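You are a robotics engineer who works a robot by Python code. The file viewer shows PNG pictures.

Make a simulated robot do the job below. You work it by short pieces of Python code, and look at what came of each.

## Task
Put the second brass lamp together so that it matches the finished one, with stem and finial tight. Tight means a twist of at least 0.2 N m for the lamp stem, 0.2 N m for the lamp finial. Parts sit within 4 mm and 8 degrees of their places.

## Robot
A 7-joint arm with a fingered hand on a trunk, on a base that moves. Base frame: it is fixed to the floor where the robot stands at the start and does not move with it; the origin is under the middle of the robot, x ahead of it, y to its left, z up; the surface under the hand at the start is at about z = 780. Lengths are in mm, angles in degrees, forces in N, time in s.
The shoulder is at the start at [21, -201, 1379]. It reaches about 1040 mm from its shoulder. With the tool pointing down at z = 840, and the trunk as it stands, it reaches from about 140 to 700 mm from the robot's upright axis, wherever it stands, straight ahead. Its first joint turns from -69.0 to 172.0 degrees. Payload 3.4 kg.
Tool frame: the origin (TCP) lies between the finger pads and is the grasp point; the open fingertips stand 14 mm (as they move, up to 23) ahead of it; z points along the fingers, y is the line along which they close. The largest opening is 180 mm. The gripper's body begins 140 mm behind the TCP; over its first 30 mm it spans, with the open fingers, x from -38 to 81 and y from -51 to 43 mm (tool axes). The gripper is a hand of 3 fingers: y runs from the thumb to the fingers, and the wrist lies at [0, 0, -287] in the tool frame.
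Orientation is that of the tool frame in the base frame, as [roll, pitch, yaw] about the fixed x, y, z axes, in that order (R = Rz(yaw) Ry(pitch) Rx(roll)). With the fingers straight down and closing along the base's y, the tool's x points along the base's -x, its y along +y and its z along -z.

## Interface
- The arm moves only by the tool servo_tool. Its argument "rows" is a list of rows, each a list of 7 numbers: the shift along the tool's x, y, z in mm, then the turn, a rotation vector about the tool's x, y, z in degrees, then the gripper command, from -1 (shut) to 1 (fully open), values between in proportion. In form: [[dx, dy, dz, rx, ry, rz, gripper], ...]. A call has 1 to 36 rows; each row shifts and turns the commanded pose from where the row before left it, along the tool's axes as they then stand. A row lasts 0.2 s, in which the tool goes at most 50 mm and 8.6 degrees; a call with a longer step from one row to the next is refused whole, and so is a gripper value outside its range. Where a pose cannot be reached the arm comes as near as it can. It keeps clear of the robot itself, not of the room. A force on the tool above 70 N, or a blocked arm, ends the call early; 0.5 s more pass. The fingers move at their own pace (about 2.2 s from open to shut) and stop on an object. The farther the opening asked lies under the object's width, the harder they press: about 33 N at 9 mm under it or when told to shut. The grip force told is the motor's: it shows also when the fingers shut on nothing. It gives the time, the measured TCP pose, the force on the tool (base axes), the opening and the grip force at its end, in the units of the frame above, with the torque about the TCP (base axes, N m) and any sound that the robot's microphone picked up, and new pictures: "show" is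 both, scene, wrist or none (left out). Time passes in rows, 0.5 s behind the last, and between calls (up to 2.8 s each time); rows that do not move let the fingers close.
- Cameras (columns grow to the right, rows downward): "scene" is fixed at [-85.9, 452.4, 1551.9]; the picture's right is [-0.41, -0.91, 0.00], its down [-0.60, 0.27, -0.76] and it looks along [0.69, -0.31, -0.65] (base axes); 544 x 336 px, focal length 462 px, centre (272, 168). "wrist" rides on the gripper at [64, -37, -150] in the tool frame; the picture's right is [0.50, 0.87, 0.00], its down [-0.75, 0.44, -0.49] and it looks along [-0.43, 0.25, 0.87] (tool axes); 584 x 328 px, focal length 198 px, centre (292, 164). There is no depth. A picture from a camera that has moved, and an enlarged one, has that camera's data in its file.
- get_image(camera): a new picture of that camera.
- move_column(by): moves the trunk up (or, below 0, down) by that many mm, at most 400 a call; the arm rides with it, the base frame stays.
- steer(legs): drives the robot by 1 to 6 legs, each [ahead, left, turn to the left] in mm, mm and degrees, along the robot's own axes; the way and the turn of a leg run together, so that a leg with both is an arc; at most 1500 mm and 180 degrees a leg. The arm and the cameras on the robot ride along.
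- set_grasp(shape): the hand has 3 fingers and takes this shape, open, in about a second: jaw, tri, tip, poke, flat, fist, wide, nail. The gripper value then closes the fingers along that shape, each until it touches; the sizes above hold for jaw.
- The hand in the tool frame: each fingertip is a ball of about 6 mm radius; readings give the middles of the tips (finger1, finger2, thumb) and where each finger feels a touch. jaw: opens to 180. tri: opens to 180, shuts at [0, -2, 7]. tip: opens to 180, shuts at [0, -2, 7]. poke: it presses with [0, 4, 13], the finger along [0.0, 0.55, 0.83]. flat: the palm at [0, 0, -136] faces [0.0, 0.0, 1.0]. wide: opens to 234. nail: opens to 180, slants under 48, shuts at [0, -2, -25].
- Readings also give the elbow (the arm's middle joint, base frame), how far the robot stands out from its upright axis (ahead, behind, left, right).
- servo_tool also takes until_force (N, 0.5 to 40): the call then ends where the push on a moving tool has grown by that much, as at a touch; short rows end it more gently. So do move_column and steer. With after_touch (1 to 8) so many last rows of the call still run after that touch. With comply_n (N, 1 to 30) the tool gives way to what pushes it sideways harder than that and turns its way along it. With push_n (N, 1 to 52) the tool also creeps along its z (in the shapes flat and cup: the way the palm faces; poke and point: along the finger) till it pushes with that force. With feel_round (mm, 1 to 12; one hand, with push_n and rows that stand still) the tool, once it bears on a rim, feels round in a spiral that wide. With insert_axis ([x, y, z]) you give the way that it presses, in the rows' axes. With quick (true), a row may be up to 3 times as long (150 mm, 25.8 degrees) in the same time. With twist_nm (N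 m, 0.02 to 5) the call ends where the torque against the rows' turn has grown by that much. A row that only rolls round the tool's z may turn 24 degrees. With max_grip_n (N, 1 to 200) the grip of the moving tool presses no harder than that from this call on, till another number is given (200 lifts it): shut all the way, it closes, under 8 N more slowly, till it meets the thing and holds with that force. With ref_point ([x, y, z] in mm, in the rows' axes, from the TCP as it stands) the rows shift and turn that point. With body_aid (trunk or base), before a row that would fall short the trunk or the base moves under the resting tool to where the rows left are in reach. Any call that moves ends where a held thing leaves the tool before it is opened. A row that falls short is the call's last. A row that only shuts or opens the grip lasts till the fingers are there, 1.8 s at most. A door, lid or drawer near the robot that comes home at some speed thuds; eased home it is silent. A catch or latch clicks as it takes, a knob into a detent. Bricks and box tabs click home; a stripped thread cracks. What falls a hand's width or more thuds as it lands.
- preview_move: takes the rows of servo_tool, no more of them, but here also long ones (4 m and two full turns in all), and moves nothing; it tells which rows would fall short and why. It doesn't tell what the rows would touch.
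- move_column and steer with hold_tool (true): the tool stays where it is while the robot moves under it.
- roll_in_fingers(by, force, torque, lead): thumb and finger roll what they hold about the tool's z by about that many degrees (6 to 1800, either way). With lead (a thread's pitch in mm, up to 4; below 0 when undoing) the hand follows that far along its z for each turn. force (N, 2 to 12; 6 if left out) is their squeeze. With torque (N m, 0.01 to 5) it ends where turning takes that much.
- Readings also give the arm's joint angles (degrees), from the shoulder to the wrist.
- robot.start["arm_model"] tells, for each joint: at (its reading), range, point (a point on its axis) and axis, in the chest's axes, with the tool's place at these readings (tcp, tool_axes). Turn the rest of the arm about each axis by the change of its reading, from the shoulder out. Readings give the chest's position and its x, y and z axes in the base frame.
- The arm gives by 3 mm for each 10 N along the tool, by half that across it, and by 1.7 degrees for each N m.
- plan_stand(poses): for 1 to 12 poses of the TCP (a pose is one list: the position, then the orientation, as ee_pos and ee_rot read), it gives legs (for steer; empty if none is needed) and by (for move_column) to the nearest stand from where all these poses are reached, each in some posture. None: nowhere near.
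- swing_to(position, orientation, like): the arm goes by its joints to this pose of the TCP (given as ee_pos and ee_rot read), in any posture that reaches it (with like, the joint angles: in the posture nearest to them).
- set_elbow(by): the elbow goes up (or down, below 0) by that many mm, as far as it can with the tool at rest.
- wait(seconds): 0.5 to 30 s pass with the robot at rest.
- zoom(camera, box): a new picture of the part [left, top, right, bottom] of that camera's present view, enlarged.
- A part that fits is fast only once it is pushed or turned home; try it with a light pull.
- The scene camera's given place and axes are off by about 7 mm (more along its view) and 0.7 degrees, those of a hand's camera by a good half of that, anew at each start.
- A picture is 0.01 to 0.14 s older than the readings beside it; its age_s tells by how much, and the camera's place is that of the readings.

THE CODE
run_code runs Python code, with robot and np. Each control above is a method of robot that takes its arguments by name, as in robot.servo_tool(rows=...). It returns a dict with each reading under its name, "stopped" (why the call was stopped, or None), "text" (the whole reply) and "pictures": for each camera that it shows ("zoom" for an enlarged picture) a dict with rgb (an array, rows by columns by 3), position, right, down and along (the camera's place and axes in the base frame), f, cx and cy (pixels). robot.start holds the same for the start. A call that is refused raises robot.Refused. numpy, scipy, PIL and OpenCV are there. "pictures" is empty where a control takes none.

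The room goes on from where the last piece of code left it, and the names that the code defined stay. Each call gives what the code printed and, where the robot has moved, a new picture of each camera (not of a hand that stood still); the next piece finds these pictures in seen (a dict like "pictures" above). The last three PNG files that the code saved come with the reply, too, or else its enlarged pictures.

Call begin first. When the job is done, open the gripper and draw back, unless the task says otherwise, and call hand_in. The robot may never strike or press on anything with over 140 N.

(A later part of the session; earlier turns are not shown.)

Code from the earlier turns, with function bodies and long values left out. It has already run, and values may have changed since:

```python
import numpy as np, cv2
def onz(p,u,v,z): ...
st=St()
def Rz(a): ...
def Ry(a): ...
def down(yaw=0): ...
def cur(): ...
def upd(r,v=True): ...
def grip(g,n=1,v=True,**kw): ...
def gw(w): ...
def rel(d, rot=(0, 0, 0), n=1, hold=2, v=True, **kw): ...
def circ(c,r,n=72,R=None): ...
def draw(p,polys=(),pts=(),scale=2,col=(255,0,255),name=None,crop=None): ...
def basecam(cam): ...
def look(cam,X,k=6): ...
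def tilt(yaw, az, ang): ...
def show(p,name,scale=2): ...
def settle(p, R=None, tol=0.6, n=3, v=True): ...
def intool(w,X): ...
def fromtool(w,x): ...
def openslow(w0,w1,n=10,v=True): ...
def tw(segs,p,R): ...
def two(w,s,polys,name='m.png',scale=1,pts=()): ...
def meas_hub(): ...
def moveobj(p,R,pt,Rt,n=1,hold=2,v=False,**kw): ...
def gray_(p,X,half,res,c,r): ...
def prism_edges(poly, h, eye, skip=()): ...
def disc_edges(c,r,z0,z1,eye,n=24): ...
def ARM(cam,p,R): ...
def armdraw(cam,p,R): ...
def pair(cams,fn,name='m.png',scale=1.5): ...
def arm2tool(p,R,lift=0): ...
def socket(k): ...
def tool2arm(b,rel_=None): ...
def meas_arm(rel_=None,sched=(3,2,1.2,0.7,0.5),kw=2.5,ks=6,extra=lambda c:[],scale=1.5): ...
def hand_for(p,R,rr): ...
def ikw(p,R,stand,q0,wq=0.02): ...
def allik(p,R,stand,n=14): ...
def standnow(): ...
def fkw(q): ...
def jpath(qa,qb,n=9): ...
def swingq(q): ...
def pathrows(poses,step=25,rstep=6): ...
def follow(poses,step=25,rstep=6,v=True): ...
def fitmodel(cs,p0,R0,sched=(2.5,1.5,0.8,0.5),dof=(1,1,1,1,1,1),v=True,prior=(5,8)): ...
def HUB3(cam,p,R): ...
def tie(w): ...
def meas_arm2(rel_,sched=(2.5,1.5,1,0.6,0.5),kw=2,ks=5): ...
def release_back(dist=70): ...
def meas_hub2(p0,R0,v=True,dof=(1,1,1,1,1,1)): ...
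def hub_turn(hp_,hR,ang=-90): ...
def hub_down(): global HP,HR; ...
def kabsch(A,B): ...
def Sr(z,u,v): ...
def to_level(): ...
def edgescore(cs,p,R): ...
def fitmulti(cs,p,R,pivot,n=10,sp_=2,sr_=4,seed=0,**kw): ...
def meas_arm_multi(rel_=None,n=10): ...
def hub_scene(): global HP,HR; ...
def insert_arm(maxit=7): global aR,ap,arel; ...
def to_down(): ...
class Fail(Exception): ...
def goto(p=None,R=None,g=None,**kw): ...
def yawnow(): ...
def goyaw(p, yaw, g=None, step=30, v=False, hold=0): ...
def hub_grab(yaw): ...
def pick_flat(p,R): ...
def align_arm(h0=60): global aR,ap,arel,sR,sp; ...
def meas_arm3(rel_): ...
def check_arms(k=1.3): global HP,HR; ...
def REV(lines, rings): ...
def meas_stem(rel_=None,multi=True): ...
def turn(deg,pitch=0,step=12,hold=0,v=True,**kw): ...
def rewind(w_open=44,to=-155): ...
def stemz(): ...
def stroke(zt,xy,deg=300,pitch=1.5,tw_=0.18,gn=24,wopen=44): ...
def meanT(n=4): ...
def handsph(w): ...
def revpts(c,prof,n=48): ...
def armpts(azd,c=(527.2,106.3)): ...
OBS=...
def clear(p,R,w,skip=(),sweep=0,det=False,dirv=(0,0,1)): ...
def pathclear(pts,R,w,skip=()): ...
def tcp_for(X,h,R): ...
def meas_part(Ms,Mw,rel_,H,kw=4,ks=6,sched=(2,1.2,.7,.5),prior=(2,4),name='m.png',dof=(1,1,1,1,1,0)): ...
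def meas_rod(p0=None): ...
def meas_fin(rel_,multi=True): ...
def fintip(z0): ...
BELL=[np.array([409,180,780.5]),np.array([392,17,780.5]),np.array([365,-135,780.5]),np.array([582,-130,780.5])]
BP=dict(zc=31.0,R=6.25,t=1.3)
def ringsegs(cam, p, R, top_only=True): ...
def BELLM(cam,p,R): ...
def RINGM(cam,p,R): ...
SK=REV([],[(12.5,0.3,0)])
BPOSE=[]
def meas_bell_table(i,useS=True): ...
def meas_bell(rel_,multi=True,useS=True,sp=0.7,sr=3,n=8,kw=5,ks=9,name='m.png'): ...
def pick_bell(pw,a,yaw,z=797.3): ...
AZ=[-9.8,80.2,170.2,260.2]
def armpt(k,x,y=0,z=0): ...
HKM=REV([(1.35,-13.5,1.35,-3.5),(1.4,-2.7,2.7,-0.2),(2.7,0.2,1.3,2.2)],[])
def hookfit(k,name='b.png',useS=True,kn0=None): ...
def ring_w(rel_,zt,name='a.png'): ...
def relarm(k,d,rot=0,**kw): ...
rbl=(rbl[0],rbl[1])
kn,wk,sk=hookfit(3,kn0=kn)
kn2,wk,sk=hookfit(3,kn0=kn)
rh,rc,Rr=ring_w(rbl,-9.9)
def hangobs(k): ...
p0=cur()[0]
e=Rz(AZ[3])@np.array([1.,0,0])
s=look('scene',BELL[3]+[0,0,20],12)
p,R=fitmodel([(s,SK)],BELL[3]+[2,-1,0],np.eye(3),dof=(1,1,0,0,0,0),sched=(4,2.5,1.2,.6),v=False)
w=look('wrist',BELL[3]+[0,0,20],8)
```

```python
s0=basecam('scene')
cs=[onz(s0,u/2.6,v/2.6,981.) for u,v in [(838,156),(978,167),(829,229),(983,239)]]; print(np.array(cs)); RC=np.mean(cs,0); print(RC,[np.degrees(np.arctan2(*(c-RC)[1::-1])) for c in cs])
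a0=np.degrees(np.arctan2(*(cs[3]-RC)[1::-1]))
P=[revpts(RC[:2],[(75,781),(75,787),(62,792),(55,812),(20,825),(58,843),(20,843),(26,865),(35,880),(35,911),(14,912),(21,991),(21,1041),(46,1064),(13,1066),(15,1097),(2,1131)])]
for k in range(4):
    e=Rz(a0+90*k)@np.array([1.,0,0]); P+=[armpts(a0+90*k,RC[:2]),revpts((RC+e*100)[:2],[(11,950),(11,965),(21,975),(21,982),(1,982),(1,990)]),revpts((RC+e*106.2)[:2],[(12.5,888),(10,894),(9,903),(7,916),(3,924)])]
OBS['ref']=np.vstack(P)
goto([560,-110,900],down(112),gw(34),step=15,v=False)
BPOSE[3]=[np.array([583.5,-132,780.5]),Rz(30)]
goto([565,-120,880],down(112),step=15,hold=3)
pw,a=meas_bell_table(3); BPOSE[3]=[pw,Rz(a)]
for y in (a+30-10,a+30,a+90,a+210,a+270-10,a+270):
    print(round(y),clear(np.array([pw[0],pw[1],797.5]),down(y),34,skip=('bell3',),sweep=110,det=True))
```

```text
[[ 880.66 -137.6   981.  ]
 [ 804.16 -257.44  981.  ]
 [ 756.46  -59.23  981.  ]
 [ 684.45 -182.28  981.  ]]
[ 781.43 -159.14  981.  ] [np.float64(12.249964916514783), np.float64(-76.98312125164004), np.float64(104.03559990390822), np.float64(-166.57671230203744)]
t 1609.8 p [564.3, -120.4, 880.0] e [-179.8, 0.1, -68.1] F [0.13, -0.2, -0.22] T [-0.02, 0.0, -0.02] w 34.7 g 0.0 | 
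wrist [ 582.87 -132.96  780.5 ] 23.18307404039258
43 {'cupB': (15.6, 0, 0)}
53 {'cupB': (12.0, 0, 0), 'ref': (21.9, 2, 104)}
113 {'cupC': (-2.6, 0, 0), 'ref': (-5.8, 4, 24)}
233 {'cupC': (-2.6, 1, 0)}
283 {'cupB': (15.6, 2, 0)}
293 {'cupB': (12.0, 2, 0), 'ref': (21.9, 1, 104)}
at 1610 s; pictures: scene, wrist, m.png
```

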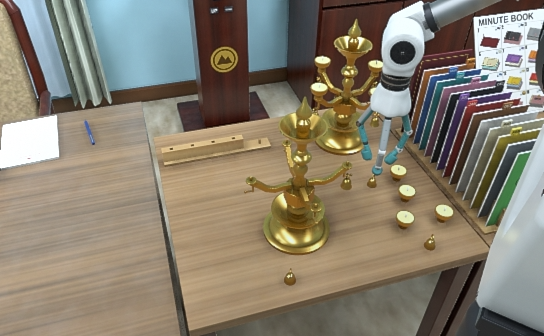

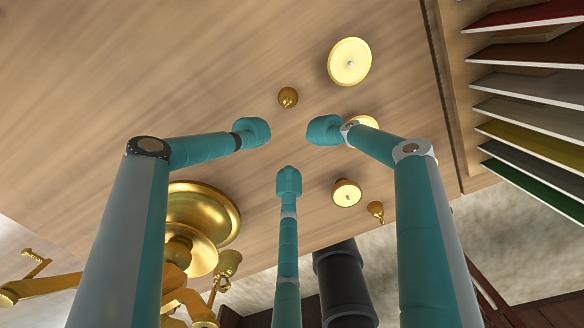

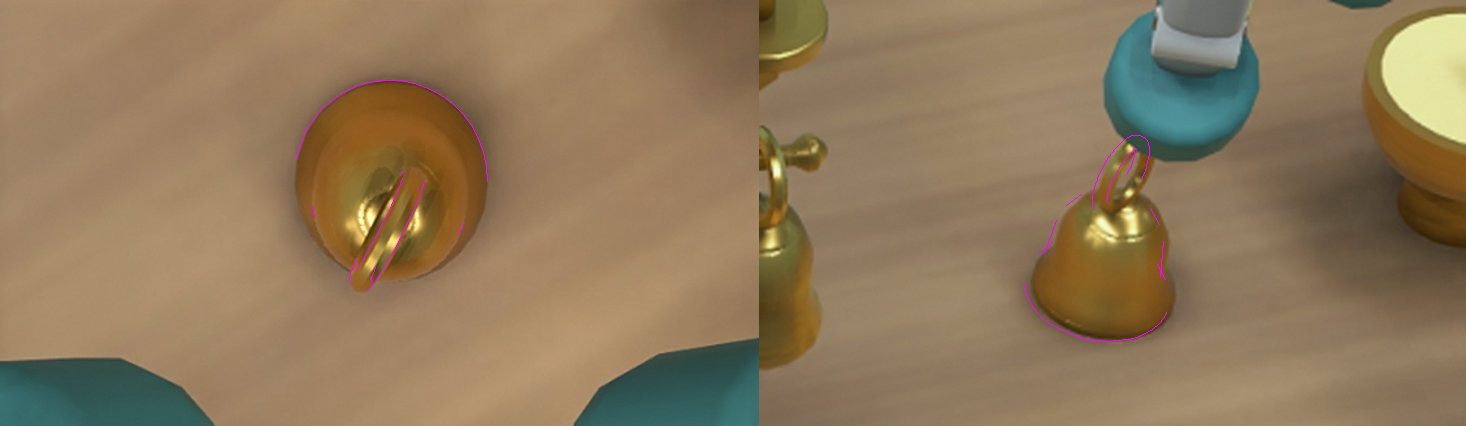

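```python
goyaw([570,-122,880],a+30,gw(33),step=20)
goto([pw[0],pw[1],850],down(a+30),step=10,v=False)
goto([pw[0],pw[1],832],down(a+30),step=6,hold=3,until_force=2.5)
pw,a=meas_bell_table(3)
rel0=pick_bell(pw,a,a+30,z=796.8)
p,R,rbl=meas_bell(rel0)
```

```text
t 1615.0 p [583.0, -131.3, 832.0] e [-179.7, 0.1, -127.0] F [-0.03, -0.03, 0.1] T [0.05, 0.01, 0.0] w 34.7 g 0.1 | 
wrist [ 583.34 -132.31  780.5 ] 22.9867970145242
t 1619.0 p [582.7, -133.6, 795.3] e [-179.9, 0.1, -126.9] F [-0.16, -0.06, -0.3] T [0.01, -0.02, -0.02] w 34.7 g 0.0 | 
tcp [ 582.91 -134.28  796.54] err [0.43 1.96 0.26]
t 1623.6 p [581.7, -134.6, 796.4] e [-179.8, -0.4, -127.3] F [-0.03, -0.08, -0.12] T [0.0, 0.0, -0.02] w 20.7 g 6.7 | touch: [[9.0, 4.6, 7.1], [-9.2, 5.3, 7.7], [0.5, -10.2, 6.4]]
[[11.9, 6.8, 5.9], [-12.1, 7.0, 6.4], [-0.1, -13.6, 6.0]]
t 1625.3 p [583.6, -133.3, 811.3] e [-179.8, -0.4, -127.3] F [0.03, -0.38, -0.12] T [0.01, -0.01, -0.01] w 20.7 g 6.4 | touch: [[9.1, 5.6, 6.7], [-8.8, 3.5, 8.4], [0.2, -10.1, 6.8]]
[[11.9, 6.8, 5.9], [-12.8, 5.5, 7.2], [-0.1, -13.6, 6.0]]
scores [0.609, 0.601, 0.596, 0.593, 0.588] p [ 583.19 -133.36  796.19] [-0.33  1.12 18.19]
  bottom [ 583.19 -133.36  796.19] ring [ 583.65 -133.03  823.98] axis [0.96 0.66] normal az 18.2 in hand [-0.14  0.05 15.35]
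at 1625 s; pictures: scene, wrist, m.png
```

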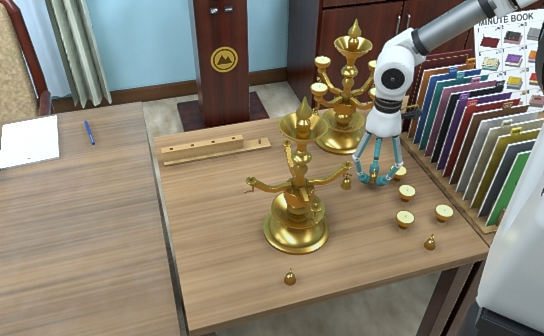

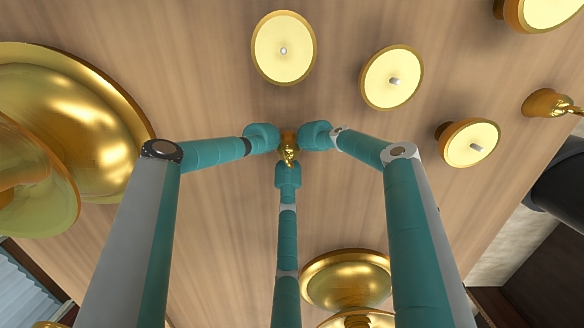

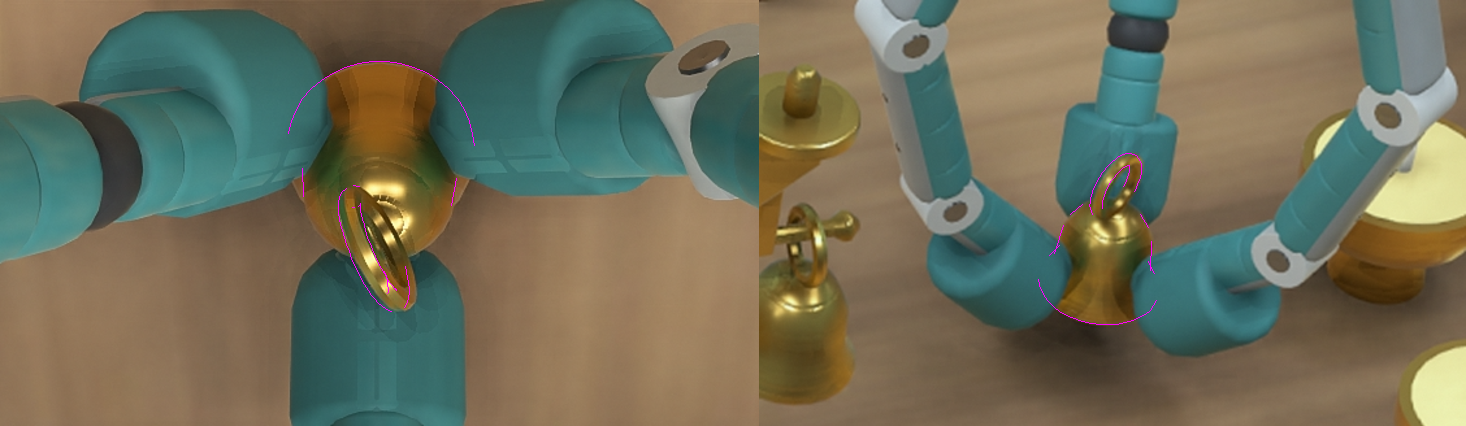

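```python
del OBS['bell3']
def wpclear(WP,w,skip=()):
    out={}
    for (A,ya),(B,yb) in zip(WP[:-1],WP[1:]):
        A=np.array(A,float);B=np.array(B,float); n=int(max(np.linalg.norm(B-A)/10,abs(yb-ya)/8))+2
        for t in np.linspace(0,1,n):
            for kk,v in clear(A+(B-A)*t,down(ya+(yb-ya)*t),w,skip,det=True).items():
                if kk not in out or v[0]<out[kk][0]: out[kk]=(v[0],v[1],np.round(A+(B-A)*t).tolist())
    return out
def wpgo(WP,step=14,g=None):
    for (A,ya),(B,yb) in zip(WP[:-1],WP[1:]):
        A=np.array(A,float);B=np.array(B,float); n=int(abs(yb-ya)//100)+1
        for i in range(1,n+1): goto(A+(B-A)*i/n,down(ya+(yb-ya)*i/n),g,step=step,v=False)
k=0; yaw=AZ[k]+210+2; Rq=down(yaw); ringh=rbl[0]+rbl[1][:,2]*BP['zc']; print(ringh)
T1=tcp_for(armpt(k,106,0,9.4),ringh,Rq); T2=tcp_for(armpt(k,150,0,9.4),ringh,Rq); T3=tcp_for(armpt(k,84,0,5.5),ringh,Rq)
WP=[(cur()[0],53),([585,-128,905],53),([650,-25,910],80),([690,10,910],yaw),(T2,yaw),(T1,yaw)]
c=wpclear(WP,20); print(c); print(wpclear([(T1,yaw),(T3,yaw)],20))
assert min([v[0] for v in c.values()]+[99])>10
wpgo(WP); rel([0,0,0],hold=3); print(st.last['joint angles'],st.last['elbow'])
kn,wk,sk=hookfit(0)
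rh,rc,Rr=ring_w(rbl,ringh[2]); print('ring - knob in arm frame',Rz(AZ[k]).T@(rc-kn))
```

```text
[ -0.49  -0.23 -12.44]
{'cupB': (24.6, 0, [584.0, -133.0, 811.0]), 'ref': (9.9, 0, [680.0, 1.0, 910.0]), 'arm0': (15.0, 2, [654.0, 84.0, 908.0])}
{'arm0': (15.0, 2, [654.0, 84.0, 908.0]), 'top': (15.3, 3, [633.0, 88.0, 904.0])}
Traceback (most recent call last):
  File "code184", line 18, in <module>
    assert min([v[0] for v in c.values()]+[99])>10
           ^^^^^^^^^^^^^^^^^^^^^^^^^^^^^^^^^^^^^^^
AssertionError
at 1625 s; pictures: none, as the robot has not moved
```

```python
WP=[(cur()[0],53),([585,-128,905],53),([622,-35,910],60),([630,-25,910],yaw),([690,35,910],yaw),(T2,yaw),(T1,yaw)]
c=wpclear(WP,20); print(c)
assert min([v[0] for v in c.values()]+[99])>12
wpgo(WP); rel([0,0,0],hold=3); print(st.last['joint angles'],st.last['elbow'])
kn,wk,sk=hookfit(0)
rh,rc,Rr=ring_w(rbl,ringh[2]); print('ring - knob in arm frame',Rz(AZ[k]).T@(rc-kn))
```

```text
{'cupB': (24.6, 0, [584.0, -133.0, 811.0]), 'ref': (23.8, 2, [585.0, -128.0, 905.0]), 'arm0': (15.0, 2, [654.0, 84.0, 908.0])}
t 1640.6 p [654.8, 85.2, 908.3] e [180.0, 0.2, 22.1] F [-0.24, 0.32, -0.42] T [0.05, 0.0, 0.0] w 20.4 g 6.5 | touch: [[8.8, 4.5, 6.1], [-9.0, 4.0, 8.1], [-0.5, -10.7, 7.0]]
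[69.7, 64.0, -89.5, 89.1, -99.2, 72.3, -50.1] [521.0, -225.3, 1314.4]
scores [0.609, 0.608, 0.599, 0.587, 0.553] p [639.48  88.06 922.06] [ 0.  87.2 -9.8]
  knob [639.48  88.06 922.06] dev [0.54 1.14 1.36]
scores [0.87, 0.843, 0.832, 0.831, 0.772] p [653.97  82.68 892.16] [  5.18   0.33 171.9 ]
  ring in hand [ -0.03  -0.14 -12.44] normal az 171.9 el -0.3
ring - knob in arm frame [15.08 -0.13 -1.78]
at 1641 s; pictures: scene, wrist, b.png, a.png
```

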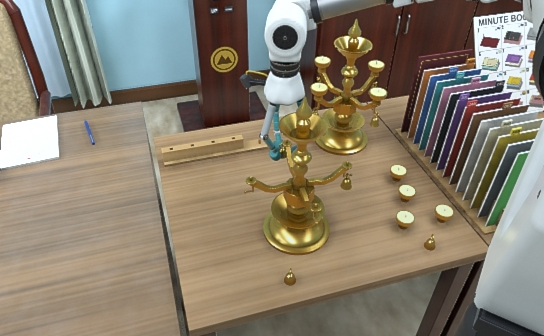

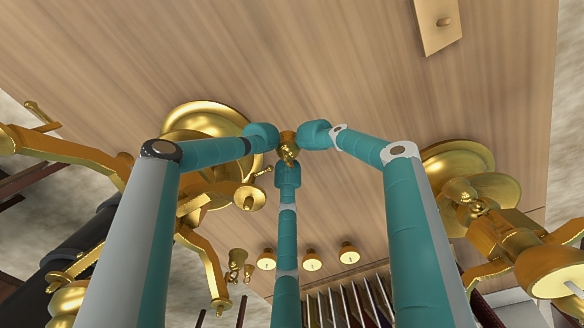

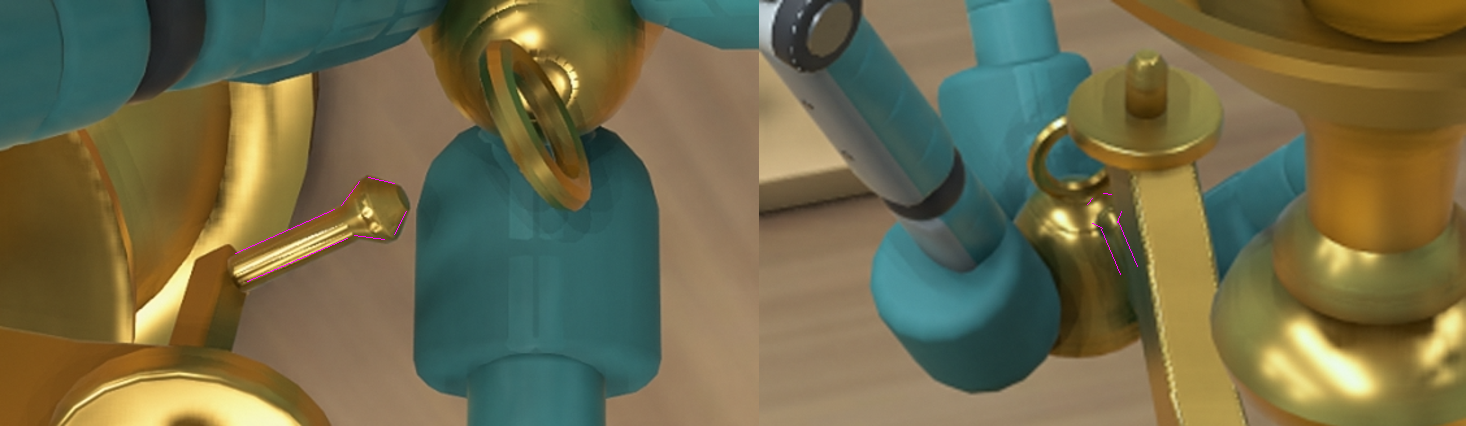

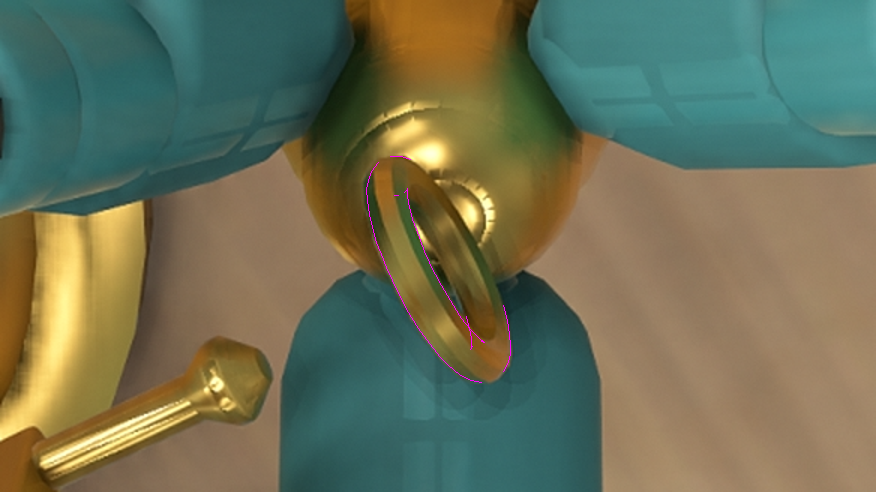

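```python
DISC=REV([(3,40,3,46)],[(11,39.2,2),(11,36.2,0)])
def hookfit2(k,name='b.png'):
    c=armpt(k,77.6,0,0); w=look('wrist',c+[0,0,32],3.6); s=look('scene',c+[0,0,32],10); w['noteal']=True; s['noteal']=True
    p,R=fitmulti([(w,DISC),(s,DISC)],c,np.eye(3),np.zeros(3),n=10,sp_=1.2,sr_=0,sched=(1.5,1,.6,.4),prior=(3,1),dof=(1,1,1,0,0,0))
    pair([w,s],lambda cc:tw(DISC(cc,p,R),p,R),name=name,scale=1.3); print('  disc dev',Rz(AZ[k]).T@(p-c))
    kn0=p+Rz(AZ[k])@np.array([13.2,0,9.4]); wk=look('wrist',kn0,7); wk['noteal']=True
    kn,R=fitmulti([(wk,HKM)],kn0,Rz(AZ[k])@Ry(87.2),np.zeros(3),n=10,sp_=1.0,sr_=0,sched=(1.5,1,.6,.4),prior=(3,1),dof=(1,1,1,0,0,0))
    o=wk['position']; kn=o+(kn-o)*(kn0[2]-0.1-o[2])/(kn[2]-o[2]); print('  knob',kn,'vs disc-based',kn0); return kn
def ring_ws(rel_,name='a.png'):
    c0=fromtool(basecam('wrist'),rel_[0]+rel_[1][:,2]*26); w=look('wrist',c0,8); s=look('scene',c0,14); w['noteal']=True; s['noteal']=True; Rt=w['tool'][1]; p0,R0=fromtool(w,rel_[0]),Rt@rel_[1]
    p,R=fitmulti([(w,RINGM),(s,RINGM)],p0,R0,np.array([0,0,27.8]),n=16,sp_=0.8,sr_=3,sched=(1.0,.7,.45,.3),prior=(2,6))
    c=p+R[:,2]*BP['zc']; pair([w,s],lambda cc:tw(RINGM(cc,p,R),p,R),name=name,scale=1.3); n=R[:,0]; print('  ring in hand',intool(w,c),'normal az',round(np.degrees(np.arctan2(n[1],n[0])),1)); return intool(w,c),c,R
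kn=hookfit2(0); rh,rc,Rr=ring_ws(rbl); print('ring - knob in arm frame',Rz(AZ[k]).T@(rc-kn))
```

```text
scores [0.804, 0.801, 0.798, 0.797, 0.797] p [625.95  89.07 910.56] [0. 0. 0.]
  disc dev [ 0.24 -0.17 -0.74]
scores [0.944, 0.942, 0.94, 0.94, 0.938] p [638.8   87.16 919.93] [ 0.  87.2 -9.8]
  knob [638.77  87.13 919.86] vs disc-based [638.96  86.83 919.96]
scores [0.688, 0.686, 0.682, 0.622, 0.618] p [654.17  85.11 892.58] [  0.2   -0.16 171.98]
  ring in hand [ -0.15  -0.01 -12.54] normal az 172.0
ring - knob in arm frame [15.59  0.73  0.52]
at 1641 s; pictures: b.png, a.png
```

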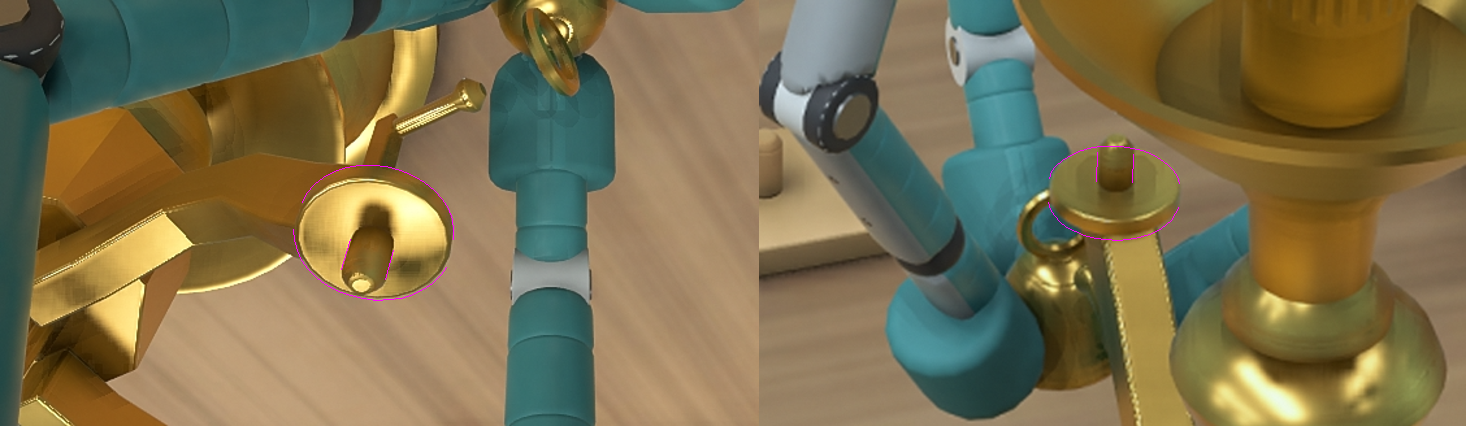

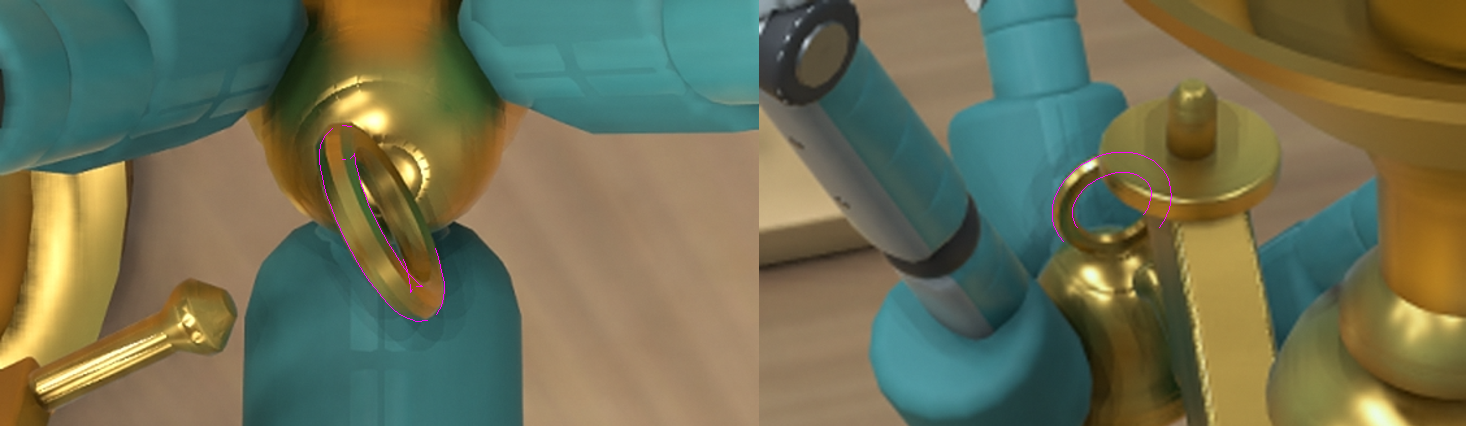

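```python
def knob_w(k,kn):
    wk=look('wrist',kn,7); wk['noteal']=True
    p,R=fitmulti([(wk,HKM)],kn,Rz(AZ[k])@Ry(87.2),np.zeros(3),n=10,sp_=0.8,sr_=0,sched=(1.5,1,.6,.4),prior=(3,1),dof=(1,1,1,0,0,0))
    o=wk['position']; return o+(p-o)*(kn[2]-o[2])/(p[2]-o[2])
def thread_bell(k,kn,rh,rc,Rr):
    e=Rz(AZ[k]).T@(rc-kn); n=Rr[:,0]; da=(AZ[k]-np.degrees(np.arctan2(n[1],n[0]))+90)%180-90
    relarm(k,[6-e[0],-e[1],-e[2]],rot=da,n=6,hold=3)
    kn=knob_w(k,kn); _,rc,Rr=ring_w(rbl,rh[2]); e=Rz(AZ[k]).T@(rc-kn); print('ring - knob',e)
    if np.hypot(e[1],e[2])>1.0:
        relarm(k,[0,-e[1],-e[2]],n=2,hold=3); kn=knob_w(k,kn); _,rc,Rr=ring_w(rbl,rh[2]); e=Rz(AZ[k]).T@(rc-kn); print('ring - knob',e)
    assert np.hypot(e[1],e[2])<1.8
    r=relarm(k,[-7-e[0],-e[1]*0.7,-e[2]*0.7-0.2],n=13,hold=3,until_force=1.5)
    kn2=knob_w(k,kn); _,rc,Rr=ring_w(rbl,rh[2]); e=Rz(AZ[k]).T@(rc-kn2); print('ring - knob',e); return kn2,e
kn,e=thread_bell(0,kn,rh,rc,Rr)
```

```text
t 1642.6 p [644.8, 85.3, 907.8] e [179.9, 0.1, 20.4] F [-0.04, -0.35, -0.44] T [-0.03, -0.01, 0.02] w 20.4 g 6.3 | touch: [[8.6, 4.5, 6.9], [-9.1, 4.3, 8.3], [0.4, -11.4, 7.3]]
scores [0.936, 0.936, 0.933, 0.932, 0.931] p [639.11  87.28 921.57] [ 0.  87.2 -9.8]
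scores [0.863, 0.863, 0.835, 0.833, 0.789] p [644.71  82.83 891.86] [  5.71   0.63 169.91]
  ring in hand [  0.07  -0.58 -12.54] normal az 169.9 el -0.6
ring - knob [6.72 0.38 0.24]
t 1646.0 p [632.6, 87.1, 907.7] e [179.9, 0.1, 20.4] F [0.17, 0.1, -0.37] T [-0.01, 0.01, 0.02] w 20.3 g 6.3 | touch: [[9.5, 4.0, 6.9], [-9.3, 3.9, 8.3], [0.3, -10.5, 7.1]]
scores [0.729, 0.728, 0.727, 0.726, 0.724] p [637.93  87.14 919.61] [ 0.  87.2 -9.8]
scores [0.903, 0.902, 0.878, 0.875, 0.716] p [631.21  87.46 892.09] [  0.95  -0.31 170.18]
  ring in hand [  0.35  -0.32 -12.54] normal az 170.2 el 0.3
ring - knob [-6.58 -0.48  0.04]
at 1646 s; pictures: scene, wrist, a.png
```

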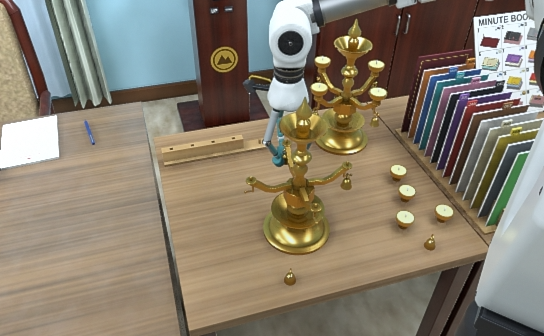

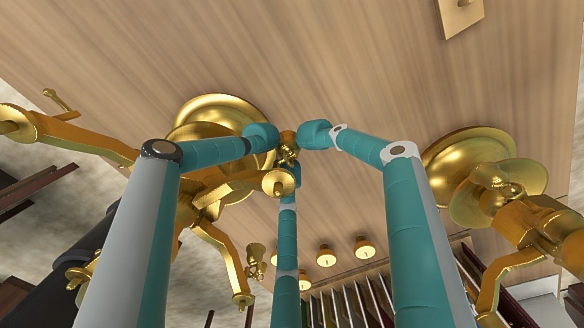

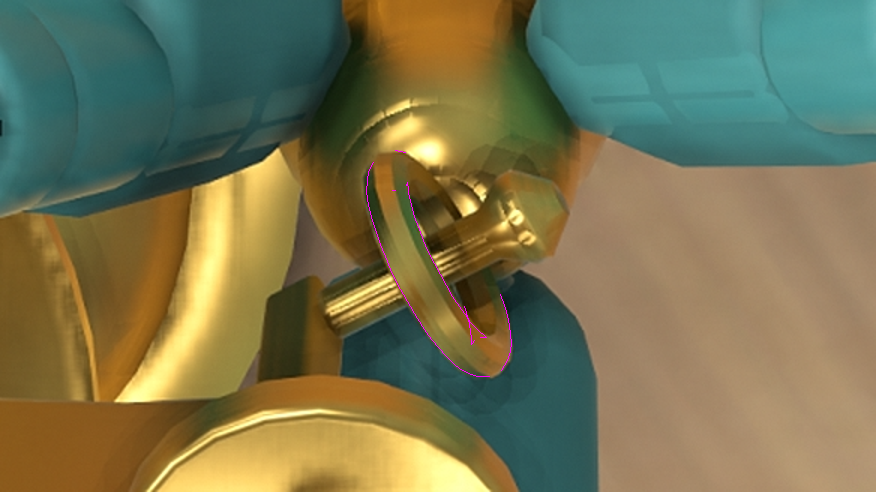

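```python
def release_bell(k,e):
    r=relarm(k,[-7-e[0],-e[1],-3.7-e[2]],n=5,hold=3,until_force=1.2)
    w0=st.last['width']; openslow(w0-5,28,10,v=False); openslow(28,44,5,v=False); r=upd(robot.wait(seconds=1.5))
    w=look('wrist',armpt(k,84,0,2),5); show(w,'b.png',1.5); hangobs(k)
release_bell(0,e)
p0=cur()[0]; ee=Rz(AZ[0])@np.array([1.,0,0]); print(pathclear([p0,p0+ee*55],cur()[1],44))
relarm(0,[55,0,0],n=11,hold=2)
w=look('wrist',armpt(0,84,0,0),5); s=look('scene',armpt(0,84,0,0),8); two(w,s,[],name='a.png',scale=1.3)
```

```text
t 1648.1 p [631.5, 86.5, 904.3] e [179.9, 0.1, 20.4] F [0.07, 0.17, 0.2] T [0.0, 0.01, 0.02] w 20.6 g 6.9 | touch: [[9.3, 3.8, 7.4], [-9.3, 4.0, 7.4], [0.5, -11.5, 6.9]]
t 1653.3 p [631.7, 86.6, 904.5] e [179.9, 0.1, 20.4] F [-0.44, -0.1, -0.02] T [-0.01, -0.02, -0.01] w 44.7 g 0.0 | 
{'arm0': (23.0, 2, 8), 'top': (14.7, 3, 0), 'hang0': (7.1, 2, 16)}
t 1655.9 p [685.3, 78.6, 905.6] e [179.9, 0.1, 20.4] F [0.06, 0.04, 0.06] T [0.01, -0.01, -0.01] w 44.7 g 0.2 |
at 1656 s; pictures: scene, wrist, b.png, a.png
```

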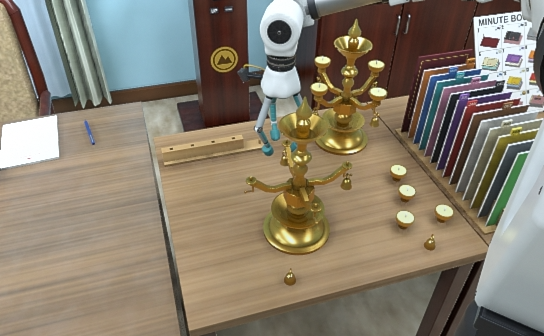

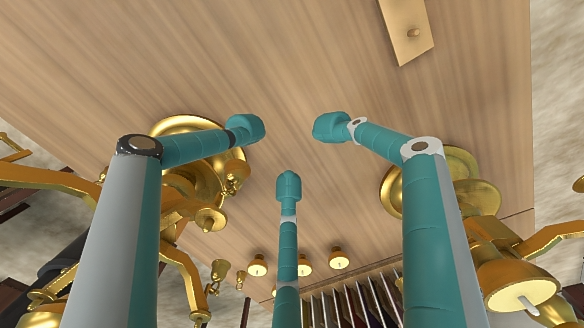

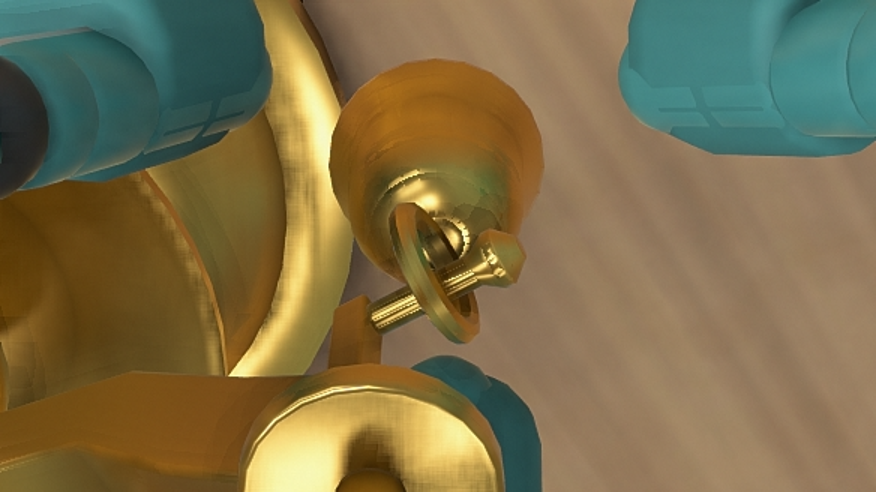

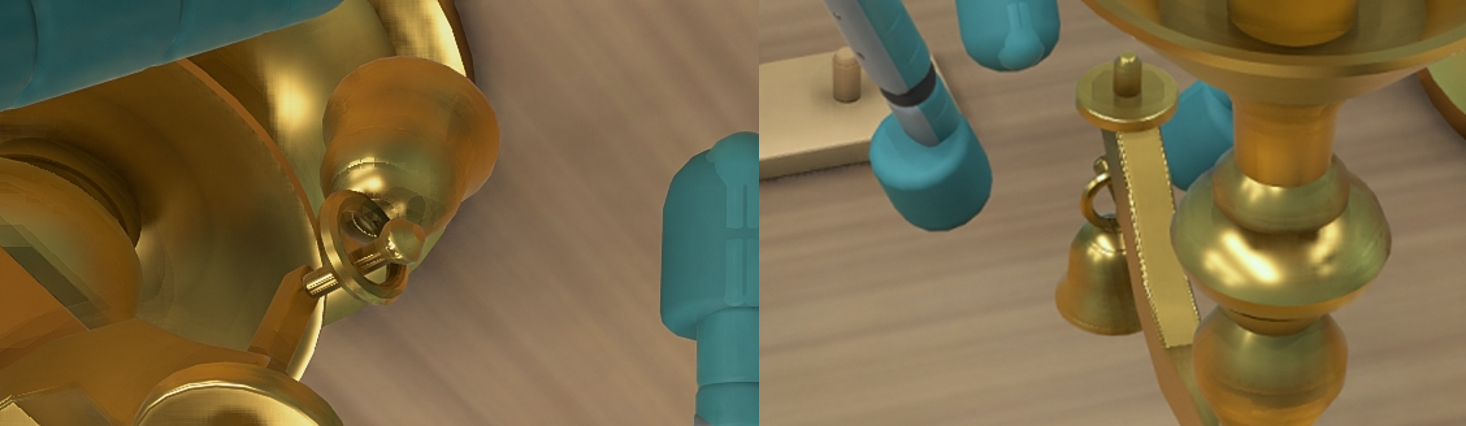

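```python
B=BPOSE[0][0]; a=60
for y0 in (a+30,a+90,a+210,a+270):
  for dy in (-20,-10,0,10,20):
    out=[]
    for ang in (0,4):
        R=tilt(y0+dy,290,ang); G=B+[0,0,9.5]-R[:,2]*7
        c=pathclear([G,G-R[:,2]*30,G+[-14,38,130],G+[-20,55,220]],R,32,skip=('bell0',)); out.append({k:v[:2] for k,v in c.items()})
    print(y0,dy,out)
```

```text
90 -20 [{'lamp': (18.2, 2), 'arm2': (-8.7, 4)}, {'lamp': (22.3, 2), 'arm2': (-10.8, 4)}]
90 -10 [{'lamp': (22.8, 2), 'arm2': (-12.5, 4)}, {'arm2': (-16.9, 4)}]
90 0 [{'arm2': (-9.8, 4)}, {'arm2': (-11.8, 4)}]
90 10 [{'arm2': (-2.3, 4), 'top': (20.0, 4)}, {'arm2': (-3.7, 4)}]
90 20 [{'arm2': (2.3, 3), 'top': (16.4, 4)}, {'arm2': (7.8, 4), 'top': (24.9, 4)}]
150 -20 [{'arm2': (-8.2, 0), 'top': (21.2, 4)}, {'arm2': (-3.8, 0)}]
150 -10 [{'arm2': (-4.9, 0)}, {'arm2': (0.0, 0)}]
150 0 [{'arm2': (0.6, 0)}, {'arm2': (5.1, 0)}]
150 10 [{'lamp': (21.0, 0), 'arm2': (2.7, 3)}, {'lamp': (24.6, 0), 'arm2': (13.2, 0)}]
150 20 [{'lamp': (17.2, 0), 'arm2': (2.3, 3)}, {'lamp': (21.1, 0), 'arm2': (13.4, 3)}]
270 -20 [{'arm2': (-8.2, 1)}, {'arm2': (-3.8, 1)}]
270 -10 [{'arm2': (-4.9, 1)}, {'arm2': (0.0, 1)}]
270 0 [{'arm2': (0.6, 1)}, {'arm2': (5.1, 1)}]
270 10 [{'lamp': (21.0, 1), 'arm2': (2.7, 3)}, {'lamp': (24.6, 1), 'arm2': (13.2, 1)}]
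270 20 [{'lamp': (17.2, 1), 'arm2': (2.3, 3)}, {'lamp': (21.1, 1), 'arm2': (13.4, 3)}]
330 -20 [{'lamp': (18.2, 1), 'arm2': (2.7, 3)}, {'lamp': (22.3, 1), 'arm2': (13.6, 3)}]
330 -10 [{'lamp': (22.8, 1), 'arm2': (2.3, 3)}, {'arm2': (13.4, 3)}]
330 0 [{'arm2': (3.0, 3)}, {'arm2': (13.8, 3)}]
330 10 [{'arm2': (2.7, 3)}, {'arm2': (13.6, 3)}]
330 20 [{'arm2': (2.3, 3)}, {'arm2': (11.4, 2)}]
at 1656 s; pictures: none, as the robot has not moved
```

```python
WP=[(cur()[0],200),([700,110,1010],200),([690,230,1010],190),([560,300,1010],175),([400,270,1010],160),(B+[-20,55,230],160)]
c=wpclear(WP,40); print(c); assert min([v[0] for v in c.values()]+[99])>15
wpgo(WP,step=22,g=gw(33))
Rb=tilt(161,290,4); G=B+[0,0,9.5]-Rb[:,2]*7
goto(G+[-14,38,130],Rb,step=15,v=False); r=goto(G-Rb[:,2]*34,Rb,step=6,until_force=2.5,hold=3); print(st.last['joint angles'],st.last['elbow'])
BPOSE[0][1]=Rz(60); pw,a=meas_bell_table(0)
```

```text
{}
t 1671.2 p [406.3, 184.3, 830.9] e [176.9, -2.5, -18.7] F [-0.18, 0.15, 0.06] T [0.01, -0.01, -0.02] w 32.1 g 0.0 | 
[63.5, 42.8, -99.3, 109.4, -119.2, 76.1, 37.3] [537.6, -99.5, 1241.0]
wrist [406.13 180.25 780.5 ] 57.07630491550993
at 1671 s; pictures: scene, wrist, m.png
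```

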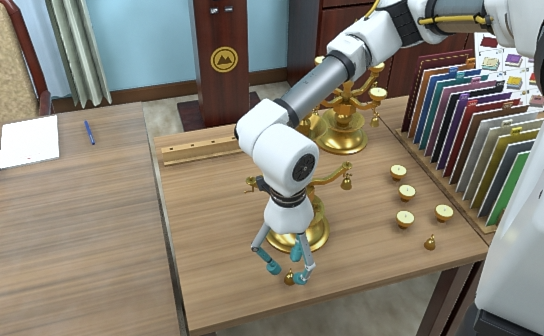

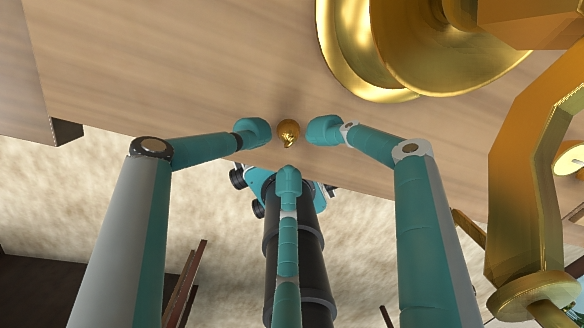

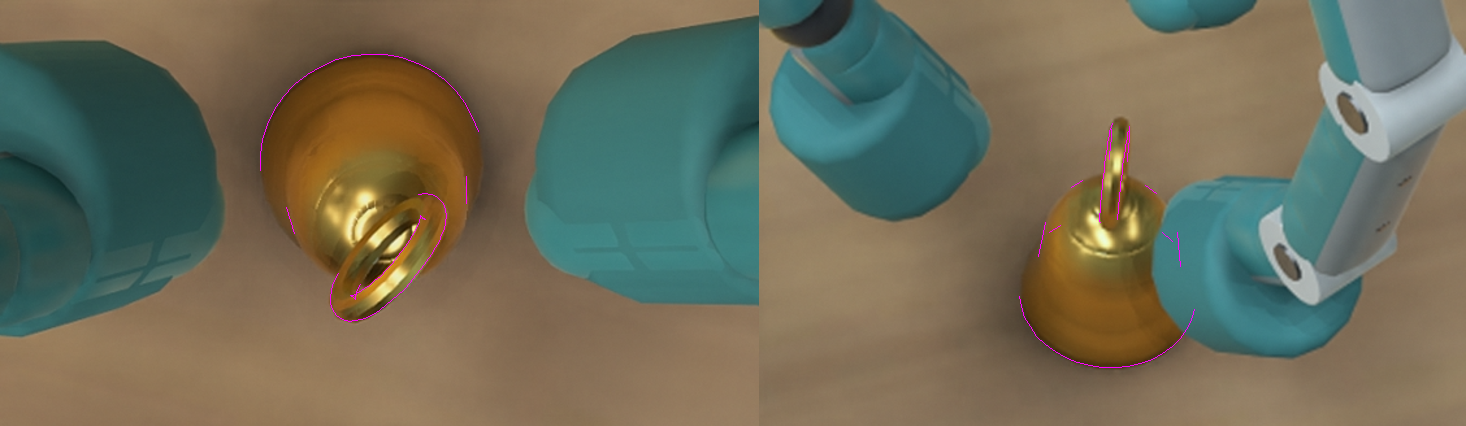

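```python
Rb=tilt(159,290,4); G=pw+[0,0,9.6]-Rb[:,2]*7
print(pathclear([G,G-Rb[:,2]*30],Rb,32,skip=('bell0',)), wpclear([(armpt(1,120,0,-3),182),(armpt(1,84,0,-7),182)],20))
r=goto(G-Rb[:,2]*20,Rb,step=4,until_force=2.5,hold=1); settle(G-Rb[:,2]*20,Rb,tol=0.8,v=False)
r=goto(G,Rb,step=3,until_force=2,hold=2); settle(G,Rb,tol=0.7); print(st.last['elbow'])
b=basecam('wrist'); Rt=b['tool'][1]; rel0=(Rt.T@(pw-b['tcp']),Rt.T@Rz(a))
r=grip(gw(8),9,max_grip_n=9); print(r['fingertips'])
r=rel([-2,6,18],n=6,hold=3)
p,R,rbl=meas_bell(rel0)
```

```text
{'arm2': (11.6, 0, 32)} {'arm1': (13.5, 1, [550.0, 238.0, 907.0]), 'top': (14.0, 3, [545.0, 211.0, 904.0])}
t 1672.7 p [403.5, 183.9, 820.8] e [177.4, -3.0, -21.1] F [0.0, -0.1, 0.0] T [0.01, -0.02, 0.01] w 32.1 g 0.1 | the forearm leant on something, up to 27 N
t 1676.9 p [405.6, 183.0, 799.5] e [177.0, -2.7, -20.8] F [0.26, 0.11, 0.3] T [0.0, -0.02, -0.01] w 32.1 g 0.1 | the forearm leant on something, up to 24 N hardest press of base, trunk or arm so far: 37 N
tcp [407.47 179.77 795.65] err [-1.51  0.94  1.43]
[526.0, -103.3, 1228.9]
t 1681.6 p [407.6, 180.3, 795.2] e [176.8, -2.3, -20.7] F [0.23, -0.11, 0.32] T [-0.02, -0.04, 0.01] w 18.5 g 8.9 | touch: [[9.0, 5.3, 7.8], [-9.6, 5.3, 7.7], [-0.2, -9.0, 8.1]] the forearm leant on something, up to 20 N hardest press of base, trunk or arm so far: 37 N
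[[12.5, 6.7, 6.6], [-11.7, 7.0, 6.4], [0.1, -12.7, 6.0]]
t 1683.5 p [405.2, 183.4, 811.1] e [176.5, -2.2, -20.9] F [0.0, -0.25, -0.21] T [-0.04, 0.0, 0.0] w 18.6 g 8.6 | touch: [[10.1, 5.3, 6.6], [-8.9, 4.7, 8.7], [-0.4, -9.0, 7.5]] the forearm leant on something, up to 19 N hardest press of base, trunk or arm so far: 37 N
scores [0.605, 0.546, 0.546, 0.518, 0.452] p [402.41 181.82 795.01] [ 2.58  0.36 57.97]
  bottom [402.41 181.82 795.01] ring [403.56 181.3  822.78] axis [ 2.38 -1.07] normal az 58.0 in hand [-2.31  0.77 15.66]
at 1684 s; hardest press of base, trunk or arm so far: 37 N; pictures: scene, wrist, m.png
```

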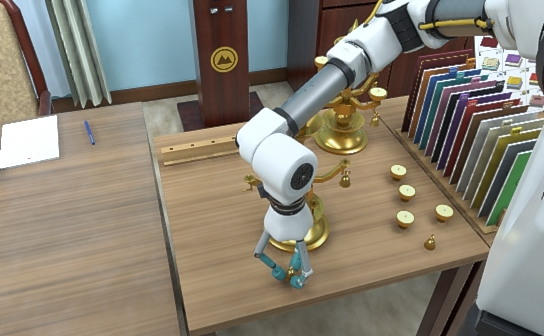

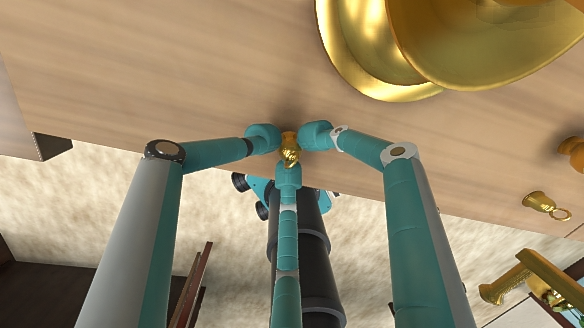

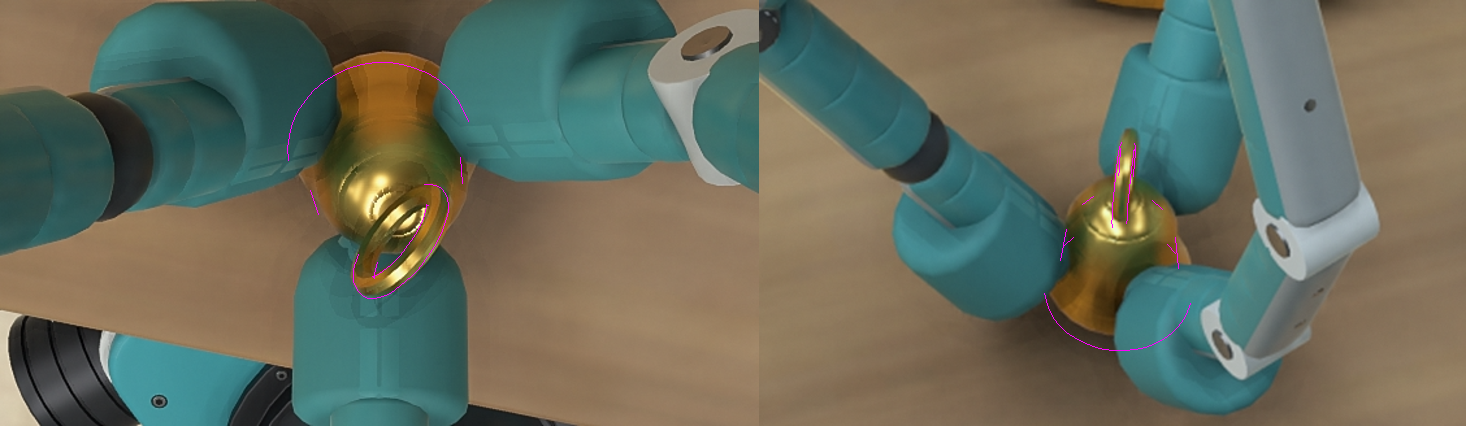

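```python
print(st.last['text'])
s=look('scene',[520,80,960],1.7)
P=[circ([526.8,106.8,783],75),circ([526.8,106.8,843],58),circ([526.4,107,1065.7],45.7)]+[circ(armpt(k,77.6,0,39.2),11) for k in range(4)]
wr=cur()[0]-cur()[1][:,2]*287
draw(s,P+[np.array([wr,st.last['elbow']])],pts=[[526.4,107,1127]],scale=2.7,name='a.png')
```

```text
time_s: 1683.5
ee_pos: [405.2, 183.4, 811.1]
ee_rot: [176.5, -2.2, -20.9]
contact_force: [1.3, 0.5, 0.3]
mean force: [0.0, -0.25, -0.21]
ft_torque: [-0.04, 0.0, 0.0]
width: 18.6
grasp_force: 8.6
shape: jaw
fingertips: [[12.1, 7.5, 5.3], [-11.7, 7.0, 6.4], [0.1, -12.7, 6.0]]
touch: [[10.1, 5.3, 6.6], [-8.9, 4.7, 8.7], [-0.4, -9.0, 7.5]]
joint angles: [62.0, 42.1, -100.1, 106.6, -119.6, 73.9, 38.1]
elbow: [532.6, -98.3, 1235.5]
joints allow a turn about the tool's z of: [180.0, -220.0]
the forearm leant on something, up to 19 N
trunk travel left (down, up): [-490.0, 52.0]
robot x, y, heading: [44.9, 92.0, 35.5]
stands out: [467.0, 287.0, 269.0, 513.0]
chest position: [49.9, 88.4, 1384.3]
chest axes: [[0.8151, 0.5794, -0.0025], [-0.5794, 0.8151, 0.003], [0.0037, -0.001, 1.0]]
hardest press of base, trunk or arm so far: 37 N
at 1684 s; hardest press of base, trunk or arm so far: 37 N; pictures: a.png
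```

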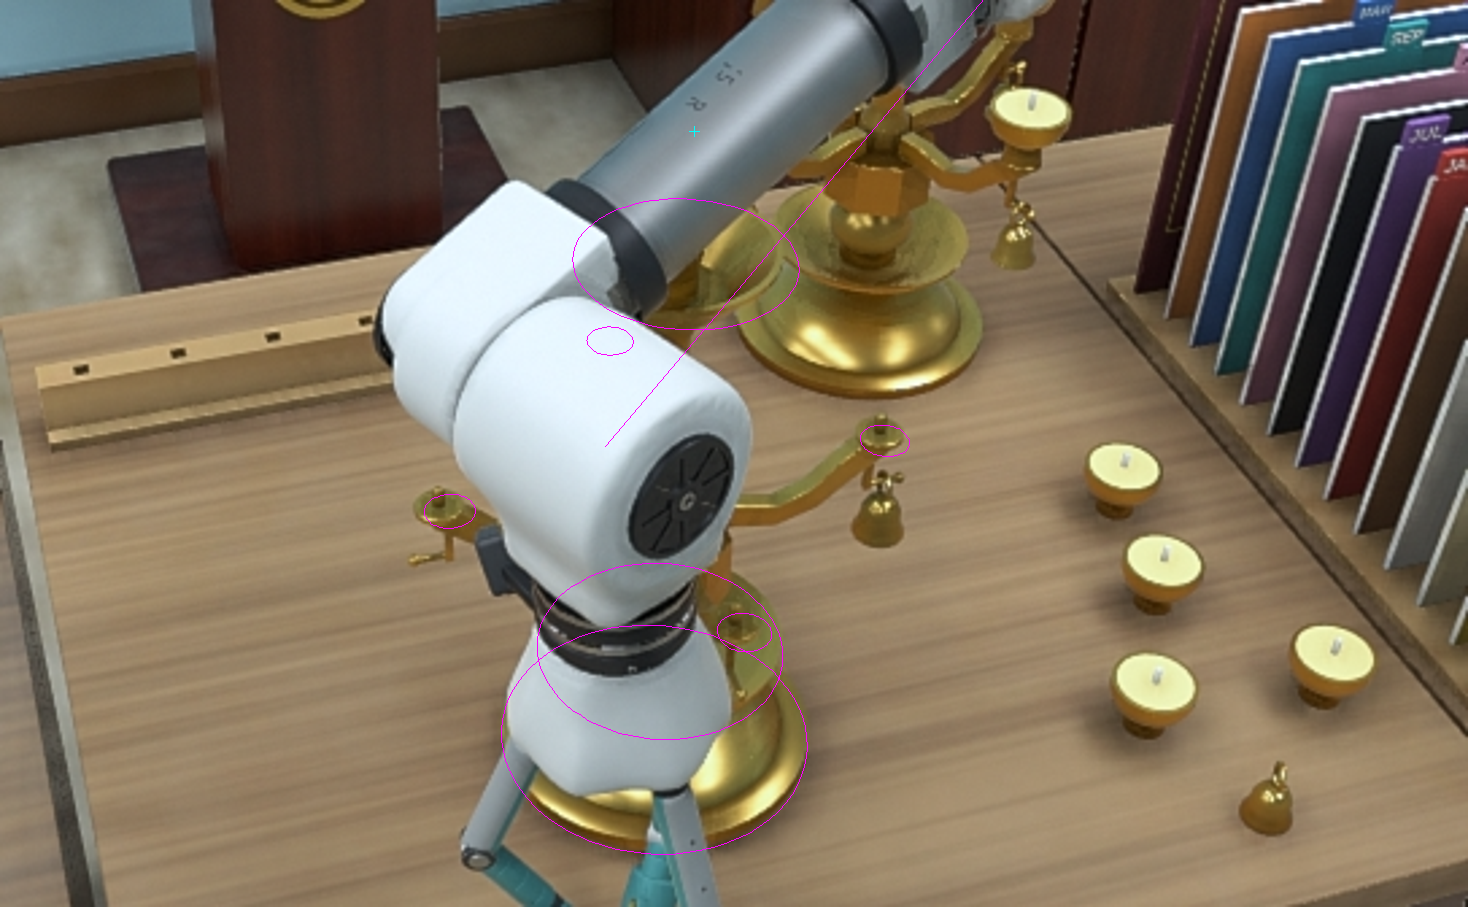

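```python
r=rel([-8,4,24],n=24,hold=3); print(r['elbow'])
r=rel([-10,25,70],n=14,hold=3); print(r['elbow'])
r=upd(robot.wait(seconds=1.5))
s=look('scene',[520,80,960],1.7)
draw(s,P,pts=[[526.4,107,1127]],scale=2.7,name='a.png')
```

```text
t 1689.0 p [400.8, 187.4, 834.1] e [176.6, -2.1, -21.0] F [0.38, 0.09, -0.13] T [0.03, -0.01, -0.01] w 17.2 g 8.8 | touch: [[9.7, 5.7, 7.2], [-9.4, 4.8, 7.1], [0.0, -8.5, 7.7]] the forearm leant on something, up to 9 N hardest press of base, trunk or arm so far: 37 N
[537.2, -96.0, 1247.6]
t 1692.5 p [388.9, 212.4, 904.9] e [176.6, -2.1, -20.9] F [-0.19, -0.43, -0.2] T [-0.04, 0.02, 0.01] w 17.3 g 8.9 | touch: [[8.6, 5.2, 7.5], [-8.6, 4.8, 8.5], [0.7, -10.1, 8.0]] hardest press of base, trunk or arm so far: 37 N
[544.9, -75.8, 1268.5]
t 1694.0 p [389.0, 212.3, 904.8] e [176.6, -2.1, -20.9] F [0.09, -0.05, -0.3] T [0.01, 0.0, -0.01] w 19.0 g 9.0 | touch: [[9.0, 5.8, 7.3], [-8.9, 5.3, 8.0], [0.5, -9.7, 8.0]] hardest press of base, trunk or arm so far: 37 N
at 1694 s; hardest press of base, trunk or arm so far: 37 N; pictures: scene, wrist, a.png
```

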